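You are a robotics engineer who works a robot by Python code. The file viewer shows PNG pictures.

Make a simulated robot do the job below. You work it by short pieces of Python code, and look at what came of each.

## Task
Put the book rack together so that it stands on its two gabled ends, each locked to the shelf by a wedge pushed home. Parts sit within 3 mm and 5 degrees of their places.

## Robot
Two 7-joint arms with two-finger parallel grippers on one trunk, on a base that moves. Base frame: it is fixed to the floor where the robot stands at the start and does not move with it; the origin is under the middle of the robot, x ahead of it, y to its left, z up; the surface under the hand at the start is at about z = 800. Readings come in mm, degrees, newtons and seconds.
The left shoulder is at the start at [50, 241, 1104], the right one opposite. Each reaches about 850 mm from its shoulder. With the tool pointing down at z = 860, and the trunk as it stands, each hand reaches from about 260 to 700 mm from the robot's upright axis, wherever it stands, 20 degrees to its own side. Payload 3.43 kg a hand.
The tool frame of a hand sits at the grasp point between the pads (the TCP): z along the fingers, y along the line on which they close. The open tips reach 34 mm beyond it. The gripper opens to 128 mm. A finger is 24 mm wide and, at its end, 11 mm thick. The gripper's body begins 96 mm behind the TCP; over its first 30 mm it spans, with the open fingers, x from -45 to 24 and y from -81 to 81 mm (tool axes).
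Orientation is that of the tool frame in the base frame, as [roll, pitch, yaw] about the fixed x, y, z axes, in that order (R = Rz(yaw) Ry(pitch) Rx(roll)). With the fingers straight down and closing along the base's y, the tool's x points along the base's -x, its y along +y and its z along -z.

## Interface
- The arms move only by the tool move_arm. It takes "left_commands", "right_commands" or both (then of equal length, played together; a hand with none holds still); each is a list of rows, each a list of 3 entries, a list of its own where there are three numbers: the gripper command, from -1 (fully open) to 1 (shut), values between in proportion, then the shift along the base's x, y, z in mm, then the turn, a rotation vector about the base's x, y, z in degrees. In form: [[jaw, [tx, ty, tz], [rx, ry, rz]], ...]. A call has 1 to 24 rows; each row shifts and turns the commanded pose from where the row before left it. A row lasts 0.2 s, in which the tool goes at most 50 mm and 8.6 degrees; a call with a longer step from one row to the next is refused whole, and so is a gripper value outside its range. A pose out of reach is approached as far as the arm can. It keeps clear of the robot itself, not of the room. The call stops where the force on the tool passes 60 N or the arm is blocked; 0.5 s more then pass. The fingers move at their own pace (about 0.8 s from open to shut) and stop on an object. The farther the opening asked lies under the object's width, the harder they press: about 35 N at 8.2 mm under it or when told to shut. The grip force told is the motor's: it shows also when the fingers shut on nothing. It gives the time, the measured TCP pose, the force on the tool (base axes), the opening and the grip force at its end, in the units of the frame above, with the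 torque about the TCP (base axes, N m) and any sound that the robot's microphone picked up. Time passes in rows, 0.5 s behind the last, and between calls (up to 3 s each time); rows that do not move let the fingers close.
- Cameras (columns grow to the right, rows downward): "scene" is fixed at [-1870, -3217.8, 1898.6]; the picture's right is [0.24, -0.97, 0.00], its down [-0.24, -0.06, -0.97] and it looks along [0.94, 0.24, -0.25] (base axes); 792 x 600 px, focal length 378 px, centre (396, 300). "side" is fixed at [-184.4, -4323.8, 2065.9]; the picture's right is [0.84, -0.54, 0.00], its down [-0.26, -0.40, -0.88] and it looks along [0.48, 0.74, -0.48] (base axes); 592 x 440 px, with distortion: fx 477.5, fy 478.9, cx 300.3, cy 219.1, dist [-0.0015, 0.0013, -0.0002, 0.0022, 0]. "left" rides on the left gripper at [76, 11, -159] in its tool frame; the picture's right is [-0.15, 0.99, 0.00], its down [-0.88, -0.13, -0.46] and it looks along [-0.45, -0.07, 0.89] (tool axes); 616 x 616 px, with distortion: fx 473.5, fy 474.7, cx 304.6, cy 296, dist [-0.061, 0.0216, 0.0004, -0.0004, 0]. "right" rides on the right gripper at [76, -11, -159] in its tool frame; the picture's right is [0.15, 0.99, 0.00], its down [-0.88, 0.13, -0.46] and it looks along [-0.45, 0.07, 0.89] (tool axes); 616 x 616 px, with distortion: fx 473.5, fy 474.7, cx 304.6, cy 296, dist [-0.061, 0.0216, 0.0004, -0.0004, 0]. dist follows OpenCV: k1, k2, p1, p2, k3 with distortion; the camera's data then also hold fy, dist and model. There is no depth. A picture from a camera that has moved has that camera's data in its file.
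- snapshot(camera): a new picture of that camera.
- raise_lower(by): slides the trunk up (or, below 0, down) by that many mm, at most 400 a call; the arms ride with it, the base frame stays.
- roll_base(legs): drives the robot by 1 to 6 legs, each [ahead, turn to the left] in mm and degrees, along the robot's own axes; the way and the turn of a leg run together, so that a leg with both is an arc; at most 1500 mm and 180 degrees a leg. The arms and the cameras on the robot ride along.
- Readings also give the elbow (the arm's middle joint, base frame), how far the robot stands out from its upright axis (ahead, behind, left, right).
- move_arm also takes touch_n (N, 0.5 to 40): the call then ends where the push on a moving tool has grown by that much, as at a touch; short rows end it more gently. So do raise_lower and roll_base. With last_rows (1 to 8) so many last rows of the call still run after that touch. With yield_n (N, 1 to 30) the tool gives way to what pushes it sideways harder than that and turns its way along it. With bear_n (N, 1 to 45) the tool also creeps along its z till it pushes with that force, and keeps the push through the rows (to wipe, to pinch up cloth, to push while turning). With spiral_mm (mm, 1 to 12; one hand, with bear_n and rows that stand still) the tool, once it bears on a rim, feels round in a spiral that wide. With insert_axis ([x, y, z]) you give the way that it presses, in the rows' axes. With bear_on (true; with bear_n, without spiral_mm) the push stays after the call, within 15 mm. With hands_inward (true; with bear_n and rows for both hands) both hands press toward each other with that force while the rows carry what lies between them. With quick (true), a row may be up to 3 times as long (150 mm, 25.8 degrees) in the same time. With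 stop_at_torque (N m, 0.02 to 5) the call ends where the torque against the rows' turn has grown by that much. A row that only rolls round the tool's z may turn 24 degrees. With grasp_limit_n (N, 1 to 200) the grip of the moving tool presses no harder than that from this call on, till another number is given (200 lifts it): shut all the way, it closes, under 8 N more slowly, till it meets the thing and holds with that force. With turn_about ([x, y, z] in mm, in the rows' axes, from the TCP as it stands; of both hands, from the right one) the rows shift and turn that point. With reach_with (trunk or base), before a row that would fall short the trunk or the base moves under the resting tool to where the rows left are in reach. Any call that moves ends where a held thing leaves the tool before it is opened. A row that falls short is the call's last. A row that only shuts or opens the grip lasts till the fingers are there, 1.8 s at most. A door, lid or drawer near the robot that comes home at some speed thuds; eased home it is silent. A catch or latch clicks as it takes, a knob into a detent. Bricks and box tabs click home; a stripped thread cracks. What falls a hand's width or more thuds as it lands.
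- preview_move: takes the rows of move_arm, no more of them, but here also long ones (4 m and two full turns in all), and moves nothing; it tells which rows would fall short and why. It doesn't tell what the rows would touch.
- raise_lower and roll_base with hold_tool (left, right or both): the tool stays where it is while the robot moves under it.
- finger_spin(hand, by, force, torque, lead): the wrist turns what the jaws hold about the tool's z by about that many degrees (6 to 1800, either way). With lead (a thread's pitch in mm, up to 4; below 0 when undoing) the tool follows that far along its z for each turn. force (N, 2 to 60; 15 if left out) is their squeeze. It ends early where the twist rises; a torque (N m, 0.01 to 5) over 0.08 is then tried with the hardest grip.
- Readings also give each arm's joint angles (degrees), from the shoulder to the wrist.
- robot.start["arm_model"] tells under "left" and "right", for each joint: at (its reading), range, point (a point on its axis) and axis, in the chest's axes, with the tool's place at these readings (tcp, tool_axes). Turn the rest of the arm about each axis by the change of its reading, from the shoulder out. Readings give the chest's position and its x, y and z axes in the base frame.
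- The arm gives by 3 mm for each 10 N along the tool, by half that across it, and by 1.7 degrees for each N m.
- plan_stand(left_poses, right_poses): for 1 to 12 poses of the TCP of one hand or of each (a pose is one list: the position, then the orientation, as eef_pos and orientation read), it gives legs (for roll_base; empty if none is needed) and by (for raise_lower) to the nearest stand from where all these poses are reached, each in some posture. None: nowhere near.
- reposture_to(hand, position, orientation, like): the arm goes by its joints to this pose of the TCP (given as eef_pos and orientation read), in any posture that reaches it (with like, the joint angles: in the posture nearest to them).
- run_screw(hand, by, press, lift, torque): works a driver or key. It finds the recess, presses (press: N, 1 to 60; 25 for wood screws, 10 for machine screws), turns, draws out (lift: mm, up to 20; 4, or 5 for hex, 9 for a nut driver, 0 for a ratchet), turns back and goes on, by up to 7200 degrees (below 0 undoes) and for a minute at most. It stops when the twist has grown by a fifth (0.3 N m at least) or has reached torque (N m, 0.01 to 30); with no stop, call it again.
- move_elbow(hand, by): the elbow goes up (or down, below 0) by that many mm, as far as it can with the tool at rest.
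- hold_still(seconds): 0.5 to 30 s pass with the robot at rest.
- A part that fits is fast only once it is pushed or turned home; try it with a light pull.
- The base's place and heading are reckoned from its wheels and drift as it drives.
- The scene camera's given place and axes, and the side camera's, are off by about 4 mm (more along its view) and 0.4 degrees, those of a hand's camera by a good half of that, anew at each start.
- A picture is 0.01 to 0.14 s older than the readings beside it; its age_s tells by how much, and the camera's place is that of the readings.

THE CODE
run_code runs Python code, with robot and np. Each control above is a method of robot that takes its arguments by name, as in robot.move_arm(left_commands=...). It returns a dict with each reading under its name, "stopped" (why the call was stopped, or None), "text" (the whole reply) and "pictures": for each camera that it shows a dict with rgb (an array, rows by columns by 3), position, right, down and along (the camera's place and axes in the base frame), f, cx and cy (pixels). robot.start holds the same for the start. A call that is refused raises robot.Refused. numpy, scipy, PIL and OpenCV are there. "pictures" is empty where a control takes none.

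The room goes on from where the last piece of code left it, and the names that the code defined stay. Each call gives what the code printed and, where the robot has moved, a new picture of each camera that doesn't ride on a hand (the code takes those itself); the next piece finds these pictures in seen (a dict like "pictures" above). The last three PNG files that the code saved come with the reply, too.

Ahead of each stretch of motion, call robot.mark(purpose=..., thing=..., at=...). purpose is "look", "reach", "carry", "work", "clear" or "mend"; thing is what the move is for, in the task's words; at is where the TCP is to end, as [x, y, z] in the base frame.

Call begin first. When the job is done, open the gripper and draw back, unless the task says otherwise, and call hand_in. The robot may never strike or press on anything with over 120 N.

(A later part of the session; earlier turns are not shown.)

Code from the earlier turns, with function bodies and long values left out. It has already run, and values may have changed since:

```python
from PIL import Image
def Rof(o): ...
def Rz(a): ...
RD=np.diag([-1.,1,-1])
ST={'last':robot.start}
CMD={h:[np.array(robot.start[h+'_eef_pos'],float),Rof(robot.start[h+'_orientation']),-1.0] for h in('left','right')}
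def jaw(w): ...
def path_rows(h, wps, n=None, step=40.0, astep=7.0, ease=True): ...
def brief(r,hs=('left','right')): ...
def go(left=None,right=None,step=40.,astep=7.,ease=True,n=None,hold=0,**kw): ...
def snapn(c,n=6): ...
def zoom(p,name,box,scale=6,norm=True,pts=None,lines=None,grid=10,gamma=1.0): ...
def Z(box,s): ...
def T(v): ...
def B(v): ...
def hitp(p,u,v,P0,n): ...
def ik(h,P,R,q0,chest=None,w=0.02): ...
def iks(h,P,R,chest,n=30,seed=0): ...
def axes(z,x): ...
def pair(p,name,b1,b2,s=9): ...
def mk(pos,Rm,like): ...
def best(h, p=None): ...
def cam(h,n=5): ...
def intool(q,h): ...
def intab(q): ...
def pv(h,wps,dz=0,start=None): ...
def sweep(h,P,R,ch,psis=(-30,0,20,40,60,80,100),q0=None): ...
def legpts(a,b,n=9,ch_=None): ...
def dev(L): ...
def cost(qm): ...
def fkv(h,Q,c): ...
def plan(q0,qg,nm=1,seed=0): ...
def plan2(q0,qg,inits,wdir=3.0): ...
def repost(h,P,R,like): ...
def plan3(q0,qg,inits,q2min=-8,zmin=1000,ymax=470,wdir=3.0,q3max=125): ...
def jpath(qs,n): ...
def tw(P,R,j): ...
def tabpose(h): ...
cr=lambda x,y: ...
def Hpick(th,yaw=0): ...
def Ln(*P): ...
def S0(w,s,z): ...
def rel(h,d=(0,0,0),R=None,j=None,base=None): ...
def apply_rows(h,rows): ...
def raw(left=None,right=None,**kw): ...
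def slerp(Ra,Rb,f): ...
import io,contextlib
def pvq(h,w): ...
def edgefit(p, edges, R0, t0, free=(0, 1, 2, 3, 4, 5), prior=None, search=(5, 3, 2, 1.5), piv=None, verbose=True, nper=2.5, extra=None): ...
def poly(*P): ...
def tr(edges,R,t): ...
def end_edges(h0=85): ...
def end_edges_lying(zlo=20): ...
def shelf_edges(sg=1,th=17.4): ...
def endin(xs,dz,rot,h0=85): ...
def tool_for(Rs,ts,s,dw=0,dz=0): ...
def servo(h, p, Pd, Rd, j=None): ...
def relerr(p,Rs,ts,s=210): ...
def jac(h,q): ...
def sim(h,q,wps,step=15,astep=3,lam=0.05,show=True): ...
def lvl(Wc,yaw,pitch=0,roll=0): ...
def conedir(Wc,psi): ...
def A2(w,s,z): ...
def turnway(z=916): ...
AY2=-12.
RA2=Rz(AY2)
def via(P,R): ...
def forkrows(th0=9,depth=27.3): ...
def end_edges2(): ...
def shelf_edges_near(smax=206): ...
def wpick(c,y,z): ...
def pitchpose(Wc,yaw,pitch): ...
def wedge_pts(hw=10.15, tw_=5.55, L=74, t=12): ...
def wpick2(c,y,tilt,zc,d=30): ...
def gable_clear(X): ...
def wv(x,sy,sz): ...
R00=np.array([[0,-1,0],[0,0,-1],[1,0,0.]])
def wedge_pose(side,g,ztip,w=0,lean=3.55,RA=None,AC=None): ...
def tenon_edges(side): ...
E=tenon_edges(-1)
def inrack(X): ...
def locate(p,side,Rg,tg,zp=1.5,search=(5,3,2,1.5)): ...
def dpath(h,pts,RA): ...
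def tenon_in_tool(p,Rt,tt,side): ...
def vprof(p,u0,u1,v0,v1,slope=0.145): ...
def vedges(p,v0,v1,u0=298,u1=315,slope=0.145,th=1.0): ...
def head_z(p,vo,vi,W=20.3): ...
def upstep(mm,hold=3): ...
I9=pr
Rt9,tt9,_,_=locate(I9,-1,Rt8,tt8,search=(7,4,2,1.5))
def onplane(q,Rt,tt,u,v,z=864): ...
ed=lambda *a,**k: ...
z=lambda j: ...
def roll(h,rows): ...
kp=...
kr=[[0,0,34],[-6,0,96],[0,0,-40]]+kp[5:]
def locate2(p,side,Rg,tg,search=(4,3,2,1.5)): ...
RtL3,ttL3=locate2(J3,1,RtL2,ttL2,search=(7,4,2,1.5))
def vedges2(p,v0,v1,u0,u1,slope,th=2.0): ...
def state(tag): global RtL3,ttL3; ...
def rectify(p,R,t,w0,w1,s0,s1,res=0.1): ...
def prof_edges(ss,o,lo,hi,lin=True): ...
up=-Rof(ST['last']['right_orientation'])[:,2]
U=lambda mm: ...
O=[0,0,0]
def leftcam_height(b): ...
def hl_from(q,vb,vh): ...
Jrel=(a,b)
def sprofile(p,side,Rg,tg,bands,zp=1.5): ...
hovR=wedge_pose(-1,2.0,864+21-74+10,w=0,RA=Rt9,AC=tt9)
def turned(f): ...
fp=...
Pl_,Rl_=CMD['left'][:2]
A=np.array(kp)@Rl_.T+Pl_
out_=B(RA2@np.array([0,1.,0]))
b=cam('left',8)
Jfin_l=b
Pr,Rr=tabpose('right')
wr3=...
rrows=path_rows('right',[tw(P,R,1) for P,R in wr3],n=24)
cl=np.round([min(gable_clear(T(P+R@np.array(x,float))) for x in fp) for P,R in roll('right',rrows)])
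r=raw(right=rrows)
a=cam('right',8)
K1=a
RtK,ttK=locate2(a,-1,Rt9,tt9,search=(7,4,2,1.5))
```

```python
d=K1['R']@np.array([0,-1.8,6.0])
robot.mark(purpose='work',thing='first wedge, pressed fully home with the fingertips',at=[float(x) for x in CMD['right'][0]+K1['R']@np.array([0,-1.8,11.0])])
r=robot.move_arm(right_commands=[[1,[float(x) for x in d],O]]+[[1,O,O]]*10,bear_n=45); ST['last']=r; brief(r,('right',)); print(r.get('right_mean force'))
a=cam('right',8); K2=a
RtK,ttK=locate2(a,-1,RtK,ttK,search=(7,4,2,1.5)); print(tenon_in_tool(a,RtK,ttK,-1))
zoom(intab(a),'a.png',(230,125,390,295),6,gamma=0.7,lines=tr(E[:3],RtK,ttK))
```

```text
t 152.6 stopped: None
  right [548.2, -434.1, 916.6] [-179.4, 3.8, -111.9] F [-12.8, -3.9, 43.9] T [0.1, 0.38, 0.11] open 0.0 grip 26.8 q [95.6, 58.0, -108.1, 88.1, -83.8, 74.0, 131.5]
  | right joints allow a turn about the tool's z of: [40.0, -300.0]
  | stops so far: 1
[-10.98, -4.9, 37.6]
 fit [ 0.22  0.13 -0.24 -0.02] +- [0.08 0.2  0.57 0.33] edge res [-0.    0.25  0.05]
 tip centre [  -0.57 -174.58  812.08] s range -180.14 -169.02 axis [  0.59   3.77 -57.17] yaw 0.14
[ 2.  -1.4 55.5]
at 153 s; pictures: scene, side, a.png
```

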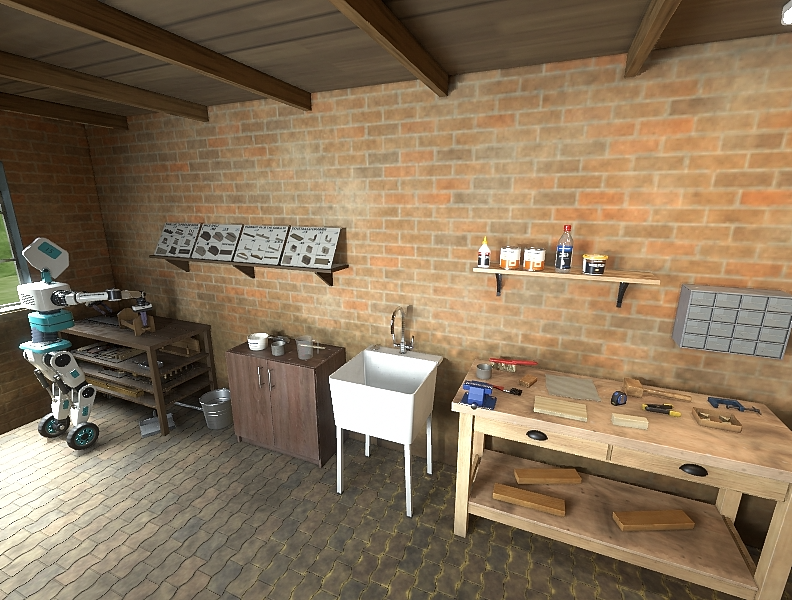

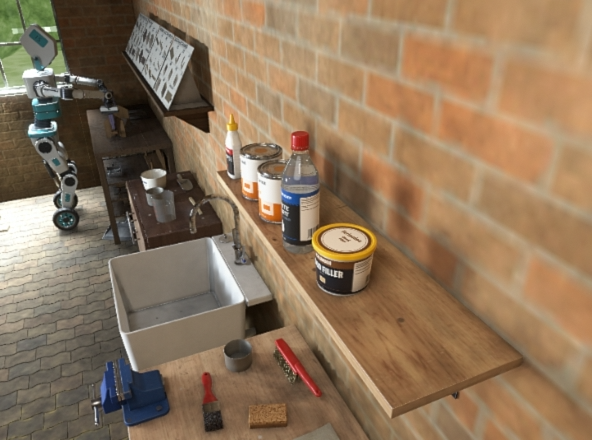

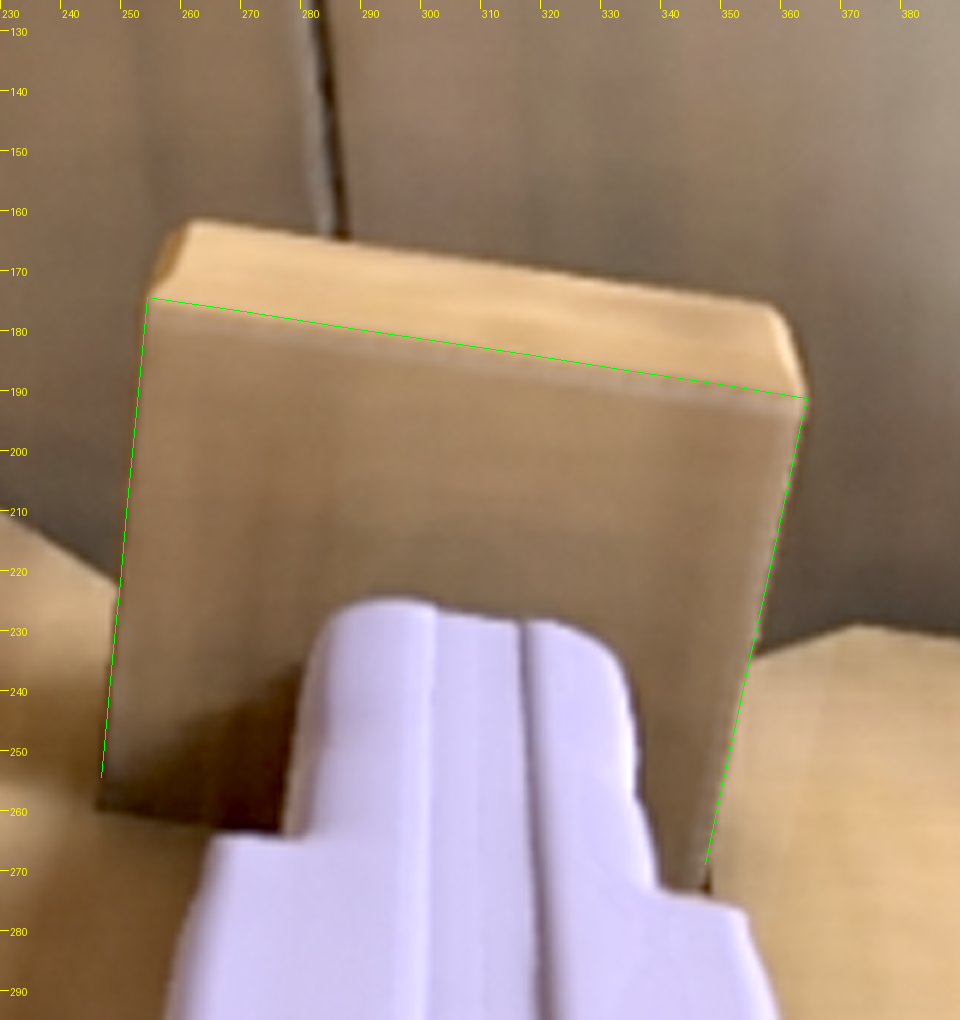

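```python
up=-Rof(ST['last']['right_orientation'])[:,2]; out_=B(RA2@np.array([0,-1.,0]))
robot.mark(purpose='clear',thing='first wedge, now home',at=[float(x) for x in np.array(ST['last']['right_eef_pos'])+up*34])
j=jaw(40)
r=robot.move_arm(right_commands=[[1,U(12),O],[1,U(18),O],[j,[float(x) for x in up*16+out_*2],O],[j,[float(x) for x in up*10+out_*2],O],[j,O,O]]); ST['last']=r; brief(r,('right',))
CMD['right']=[best('right')[0],best('right')[1],j]
K3=cam('right',8)
RtK,ttK=locate2(K3,-1,RtK,ttK,search=(7,4,2,1.5)); print(tenon_in_tool(K3,RtK,ttK,-1),tenon_in_tool(I9,Rt9,tt9,-1))
ed=lambda p,*a,**k:[(float(x),float(y)) for x,y in vedges(p,*a,th=3,**k)]
print(ed(K3,208,240,296,310),ed(K3,255,275,290,304),ed(K3,240,260,318,336))
zoom(K3,'b.png',(240,135,380,275),7,gamma=0.8)
```

```text
t 153.8 stopped: None
  right [544.4, -440.9, 950.7] [-179.8, 4.0, -111.7] F [-1.0, 0.4, -0.1] T [-0.01, -0.04, -0.01] open 39.9 grip 0.0 q [99.1, 60.1, -106.1, 89.8, -82.6, 78.9, 131.1]
  | right joints allow a turn about the tool's z of: [40.0, -300.0]
  | stops so far: 1
 fit [-0.76  1.    0.51 -0.03] +- [0.1  0.24 0.72 0.38] edge res [-0.04  0.06  0.02]
 tip centre [  -1.04 -181.59  845.89] s range -187.12 -176.05 axis [  0.3    3.99 -57.16] yaw -0.03
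[-2.9 -1.4 89.6] [-1.3  0.2 89.7]
[(214.4, 3.0), (217.7, 3.1), (220.51, 5.0), (225.99, 3.2), (230.82, 13.7), (235.18, 3.2)] [(266.84, 4.5), (268.88, 50.4), (273.35, 3.0)] [(251.63, 36.9), (257.29, 3.4)]
at 154 s; pictures: scene, side, b.png
```

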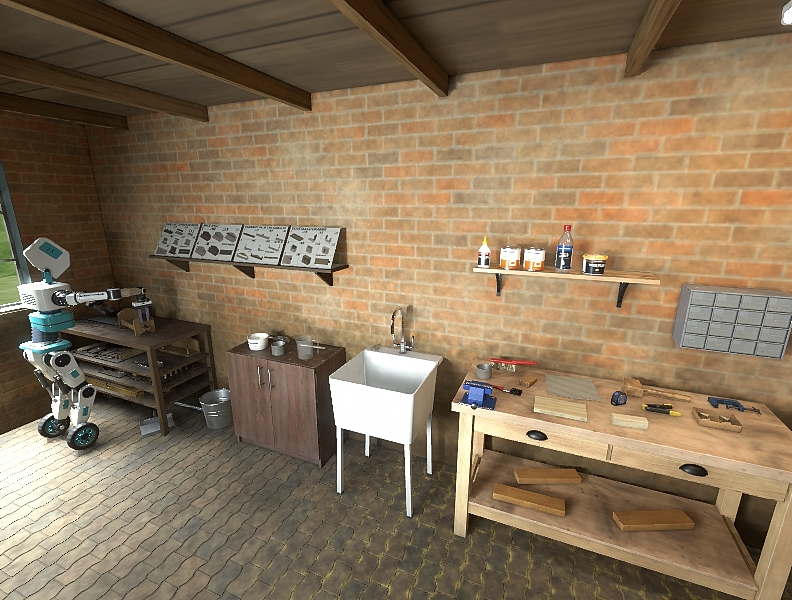

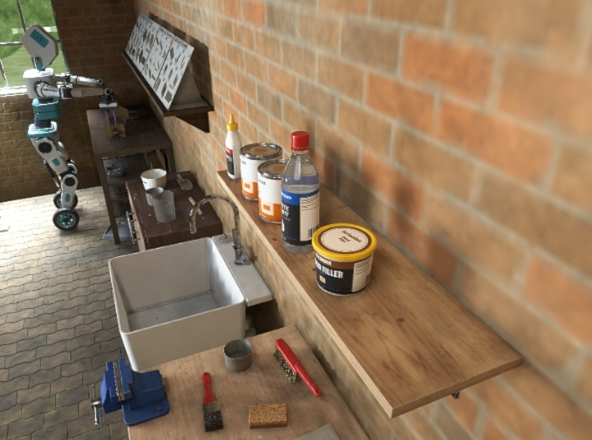

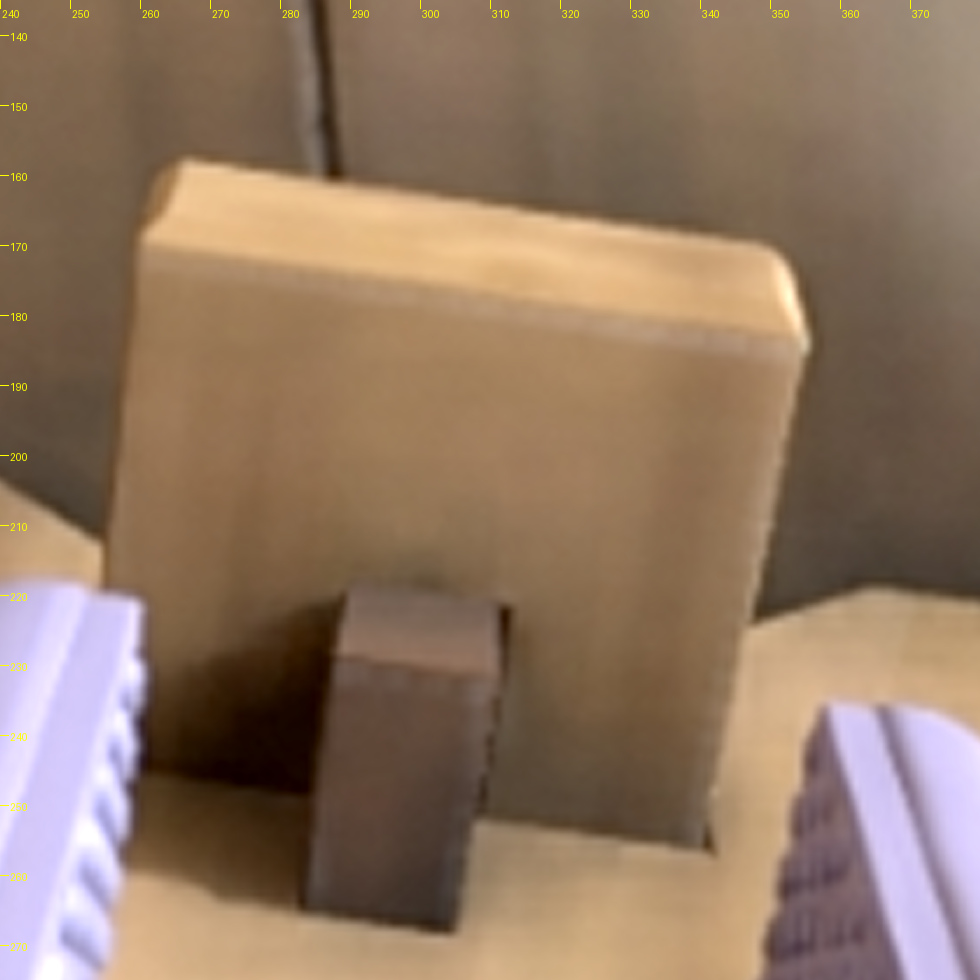

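```python
def seat(p,side,Rt,tt,vb,vo,vi,vf,uf,sl=0.145):
    q=intab(p); f=lambda u,v:(u,v+sl*(u-306))
    ho=onplane(q,Rt,tt,*f(302,vb)); ef=onplane(q,Rt,tt,*f(uf,vf))
    hi=Rt.T@(hitp(q,*f(298,vi),Rt@ef+tt,Rt[:,1])-tt)
    n=np.array([0,np.cos(np.radians(7.1)),-side*np.sin(np.radians(7.1))]); hO=Rt.T@(hitp(q,*f(302,vo),Rt@ho+tt,Rt@n)-tt)
    print('boundary',ho[1].round(2),'face',ef[1].round(2),'inner h',(hi[2]-864).round(1),'outer h',(hO[2]-864).round(1),'mean',((hi[2]+hO[2])/2-864).round(1),'head width',abs(hO[1]-hi[1]).round(2))
seat(I9,-1,Rt9,tt9,217.92,227.36,266.18,249.14,328)
seat(K3,-1,RtK,ttK,220.51,230.82,268.88,251.63,327)
p_=Jrel[0]
with contextlib.redirect_stdout(io.StringIO()): Ra,ta=locate2(p_,1,RtL3,ttL3,search=(7,4,2,1.5))
print(ed(p_,220,245,297,314),ed(p_,275,290,292,308),ed(p_,256,268,281,286))
```

```text
boundary -185.54 face -167.4 inner h 21.6 outer h 19.7 mean 20.6 head width 20.59
boundary -185.68 face -167.25 inner h 20.8 outer h 19.9 mean 20.4 head width 20.92
[(227.99, 22.1), (240.04, 25.2)] [(283.24, 10.6)] [(263.06, 25.2)]
at 154 s; pictures: none, as the robot has not moved
```

```python
seat(Jrel[0],1,Ra,ta,227.99,240.04,283.24,263.06,283.5)
Pr,Rr=tabpose('right')
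fin=(Pr+RA2@np.array([-45,-50,110.]),Rr)
print(pvq('right',[fin])); o=sim('right',ST['last']['right_joint angles'],[fin])
pl=cam('left'); zoom(pl,'a.png',(130,90,470,400),3,gamma=0.7,grid=20)
zoom(K3,'b.png',(0,60,616,430),2,gamma=0.7,grid=50)
```

```text
boundary 186.41 face 168.02 inner h 21.1 outer h 20.5 mean 20.8 head width 20.95
every row is in reach
    [ 113.   71. -101.   97.  -78.   97.  130.] elbow [ 274. -519. 1245.]
at 154 s; pictures: scene, side, a.png, b.png
```

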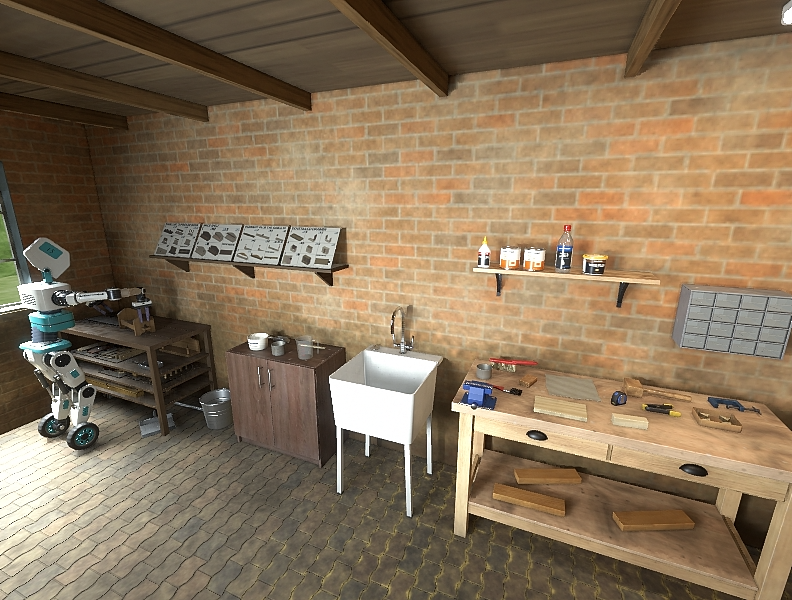

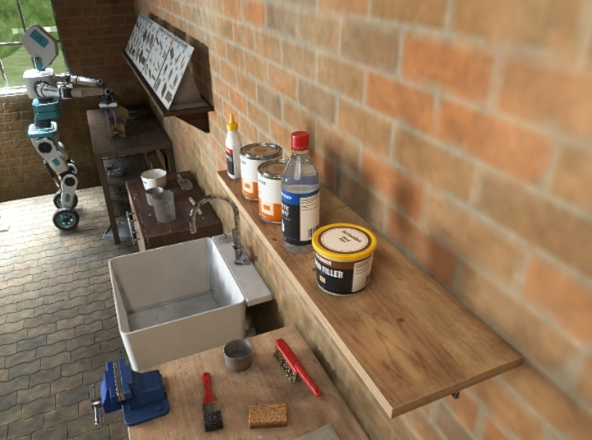

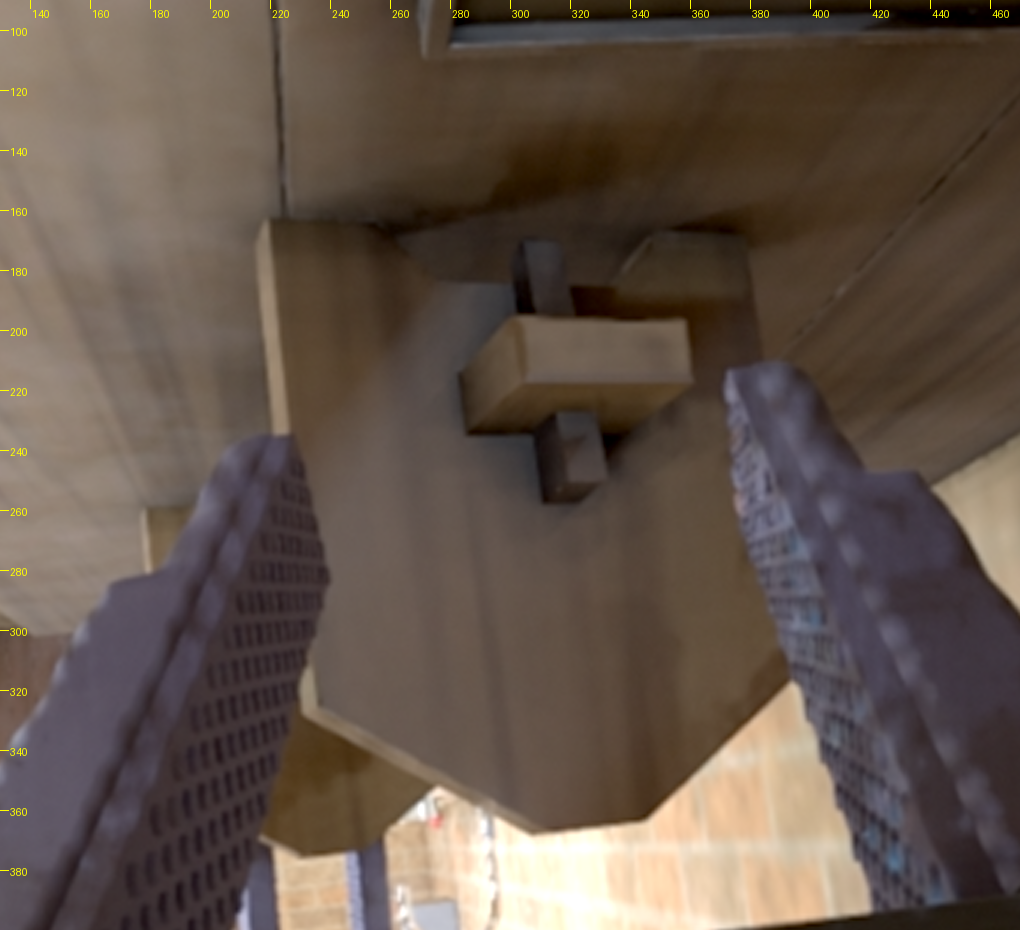

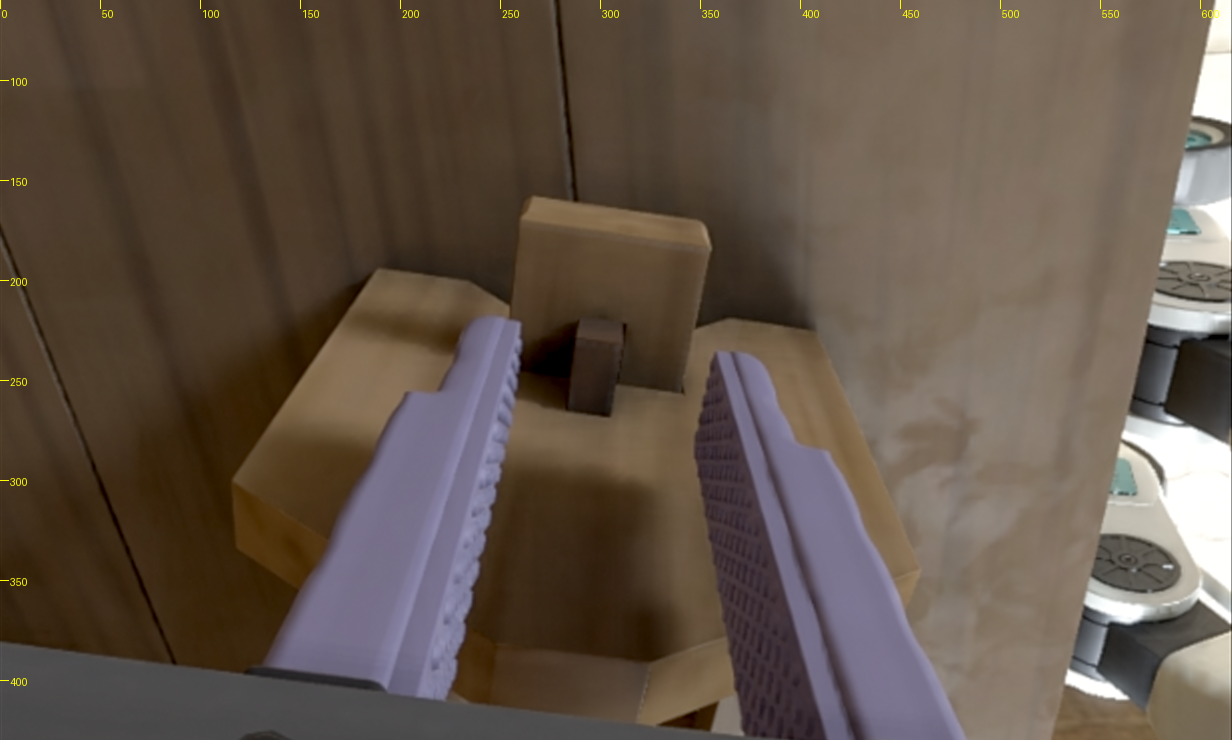

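```python
robot.mark(purpose='clear',thing='the finished book rack',at=[float(x) for x in B(fin[0])])
r=go(right=[rel('right',RA2@np.array([-8,-22,40.]),j=jaw(55)),rel('right',RA2@np.array([-45,-55,115.]),j=jaw(90))],step=30)
brief(r,('left',))
pr=cam('right',6); pl=cam('left',6)
zoom(pr,'b.png',(0,40,616,430),2,gamma=0.7,grid=50)
zoom(pl,'a.png',(130,90,470,400),3,gamma=0.7,grid=20)
ps=snapn('side',6); zoom(ps,'c.png',(60,60,190,170),8,gamma=0.6)
print(vedges2(pl,222,256,321,327,0.0,th=3))
```

```text
t 155.5 stopped: None
  right [484.0, -476.0, 1064.3] [-179.5, 3.9, -111.9] F [0.4, -0.1, -0.5] T [0.05, 0.0, -0.02] open 90.2 grip 0.0 q [111.2, 71.4, -99.2, 97.0, -79.2, 97.2, 129.1]
  | right joints allow a turn about the tool's z of: [40.0, -300.0]
  | stops so far: 1
t 155.5 stopped: None
  left [663.9, 114.9, 939.1] [179.8, 54.8, 93.8] F [1.2, 0.3, -0.4] T [0.01, -0.02, -0.03] open 60.1 grip 0.0 q [62.1, 59.9, -73.9, 85.0, 130.3, -54.2, -75.1]
  | right joints allow a turn about the tool's z of: [40.0, -300.0]
  | stops so far: 1
[(222.74, 5.3), (225.48, 5.2), (227.83, 6.1), (235.07, 4.6), (239.69, 4.0), (241.59, 4.0), (251.33, 18.4)]
at 155 s; pictures: scene, side, b.png, a.png, c.png
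```

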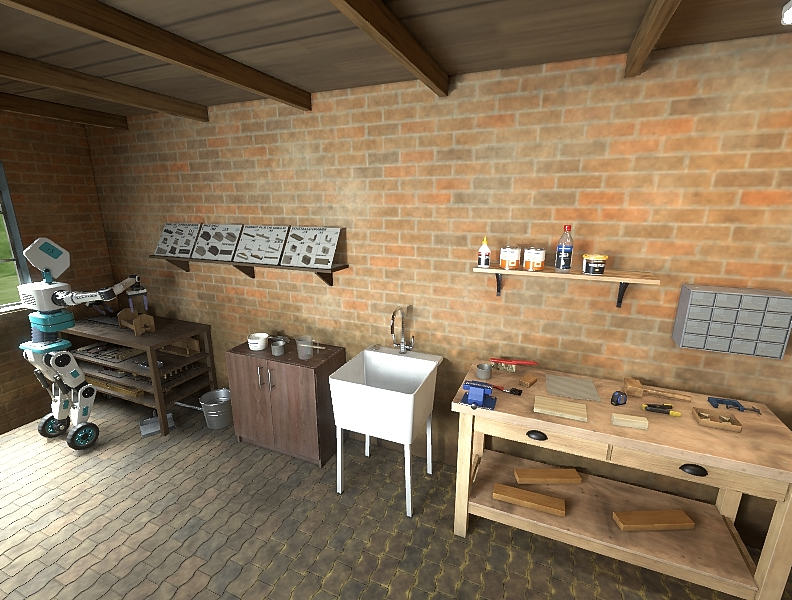

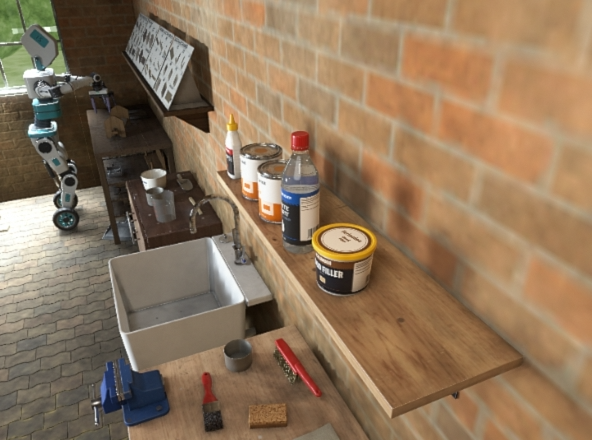

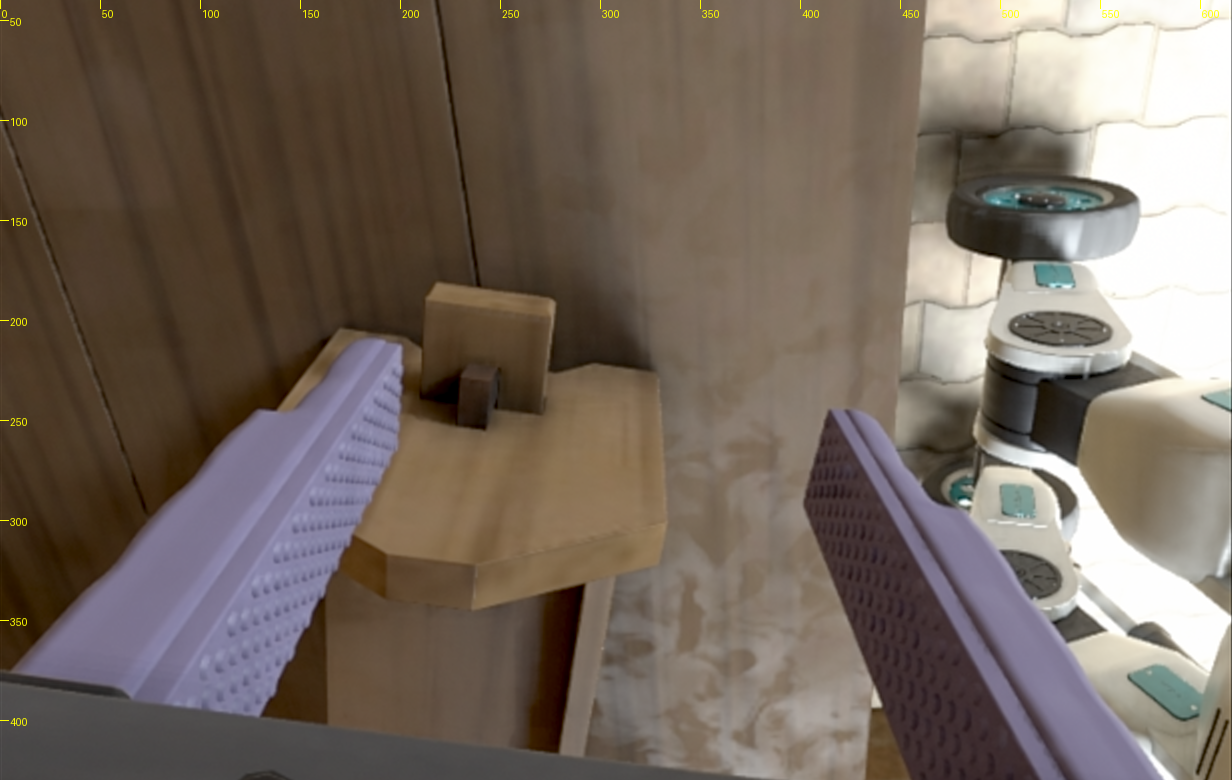

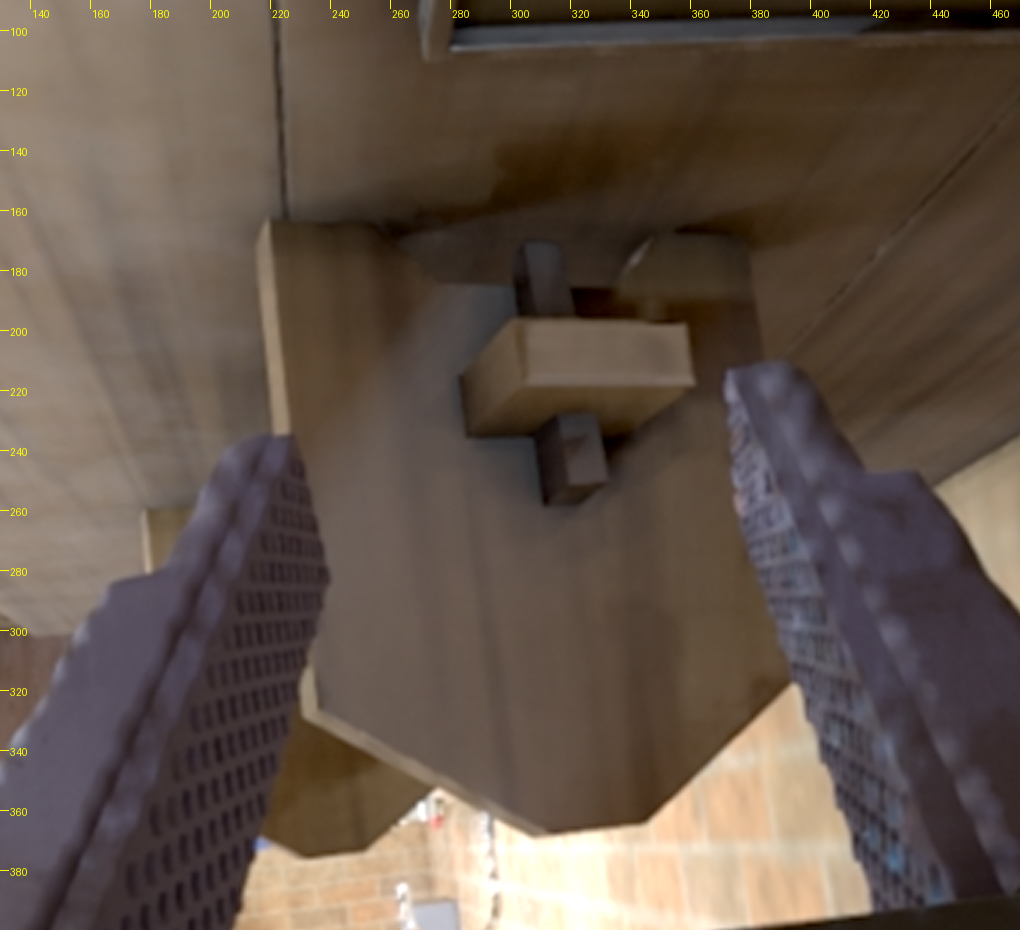

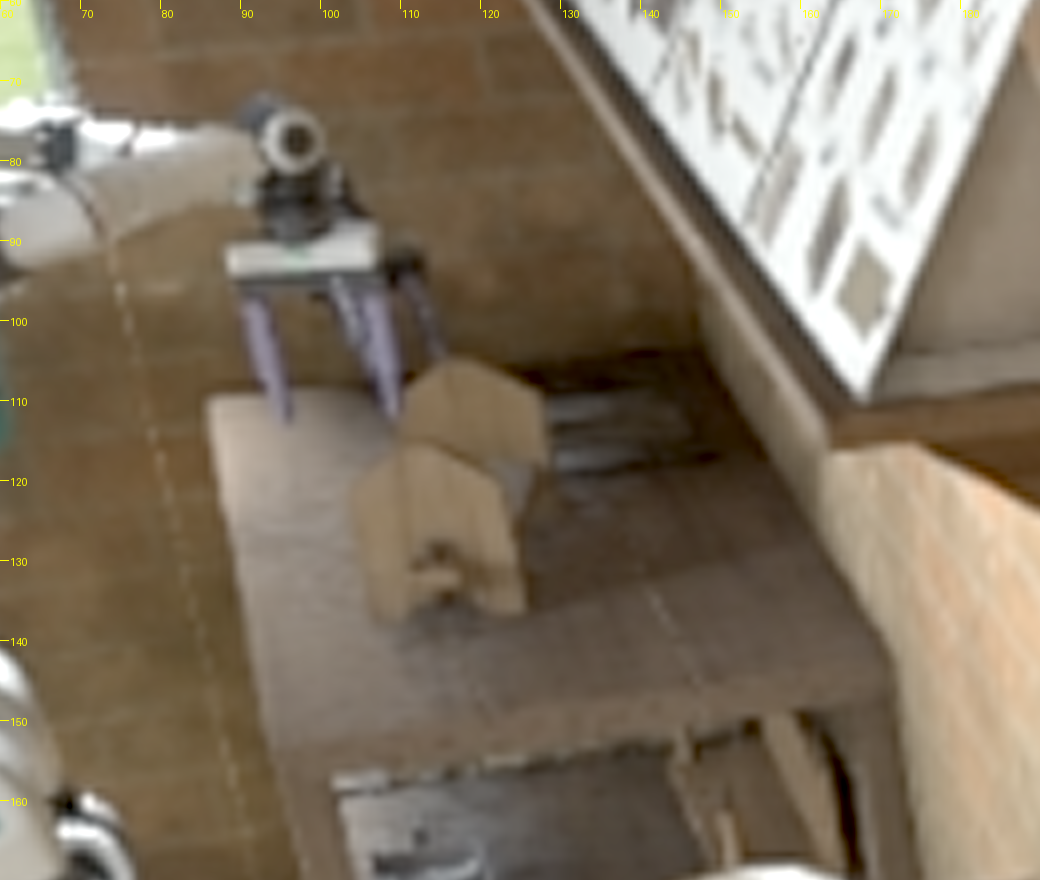

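```python
def rep(b,tag):
    print(tag,'tip',vedges2(b,164,176,306,313,0.0,th=2.5),'tenon bottom',vedges2(b,192,200,325,355,0.0,th=6),'chamfer',vedges2(b,211,222,310,355,0.0,th=5),
          'bound',vedges2(b,224,231,318,326,0.0,th=3),'face',vedges2(b,231,239,288,305,0.0,th=4),'head',vedges2(b,245,255,321,329,0.0,th=5),'headin',vedges2(b,254,262,312,321,0.0,th=4))
rep(Jrel[1],'34N released'); rep(Jfin_l,'44N released'); b1=cam('left',10); rep(b1,'now')
r=robot.hold_still(seconds=8); ST['last']=r
b2=cam('left',10); rep(b2,'+8s')
ims=[]
for i,p_ in enumerate((Jrel[1],Jfin_l,b1,b2)):
    zoom(p_,'t.png',(295,160,340,265),8,gamma=0.7,grid=5); ims.append(np.asarray(Image.open('t.png')))
Image.fromarray(np.hstack(ims)).save('a.png')
```

```text
34N released tip [(170.07, 4.7), (171.65, 10.5)] tenon bottom [(196.54, 30.2)] chamfer [(214.64, 6.5), (218.11, 19.8)] bound [(225.36, 6.8), (227.53, 12.6)] face [(233.07, 6.7), (235.49, 22.2)] head [(251.37, 20.1)] headin [(255.47, 30.8)]
44N released tip [(168.11, 2.9), (169.83, 8.8)] tenon bottom [(196.82, 28.8)] chamfer [(217.65, 15.9)] bound [(225.17, 6.9), (227.51, 12.4)] face [(233.02, 6.5), (235.42, 24.8)] head [(249.62, 20.1)] headin [(257.58, 15.9)]
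now tip [(169.17, 3.7), (170.78, 8.9)] tenon bottom [(197.64, 24.4)] chamfer [(214.38, 5.1), (218.43, 20.9)] bound [(225.54, 5.4), (227.89, 6.1)] face [(233.54, 4.3), (236.03, 15.0)] head [(251.21, 17.1)] headin [(258.65, 12.4)]
+8s tip [(169.33, 6.0), (171.13, 8.7)] tenon bottom [(197.95, 27.4)] chamfer [(218.45, 19.0)] bound [(225.63, 4.9), (228.19, 4.8)] face [(233.72, 4.2), (236.21, 15.7)] head [(251.24, 16.7)] headin [(258.74, 12.7)]
at 163 s; pictures: scene, side, t.png, a.png
```

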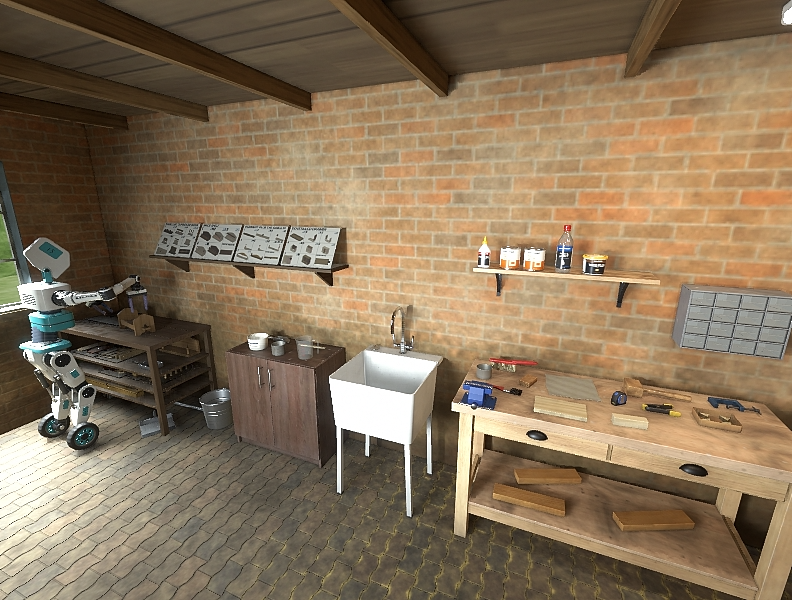

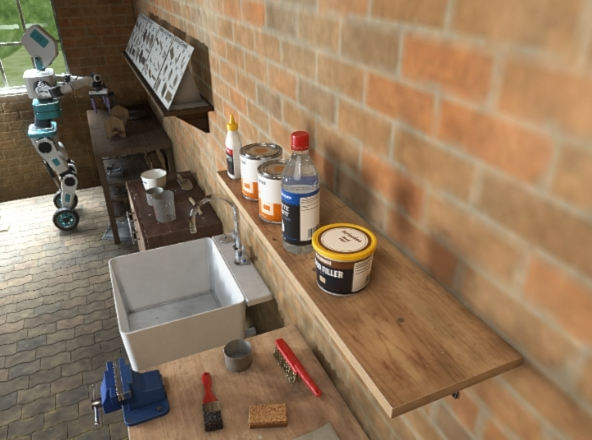

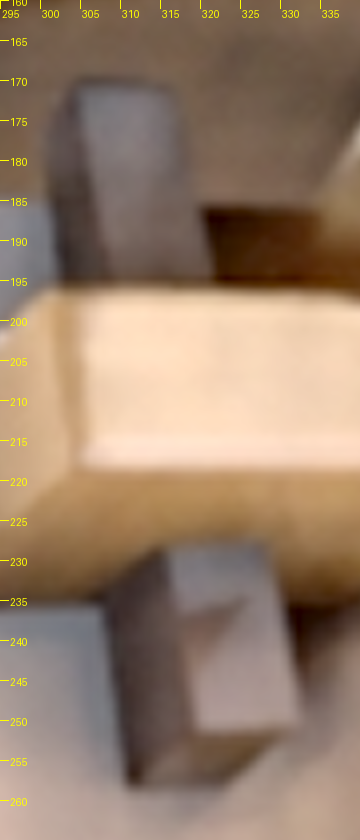

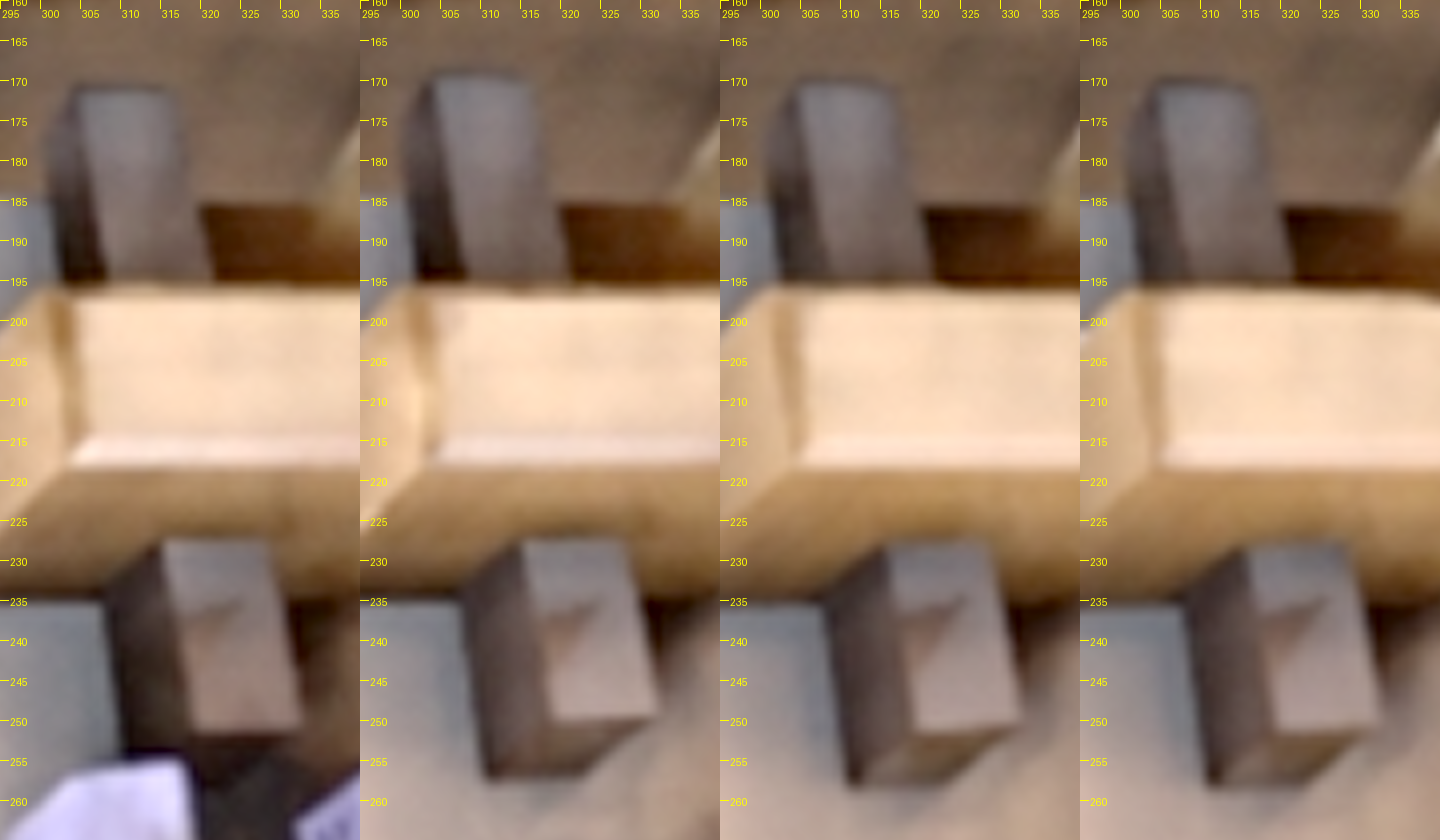

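Request:
hand_in()

```text
Handed in.
```

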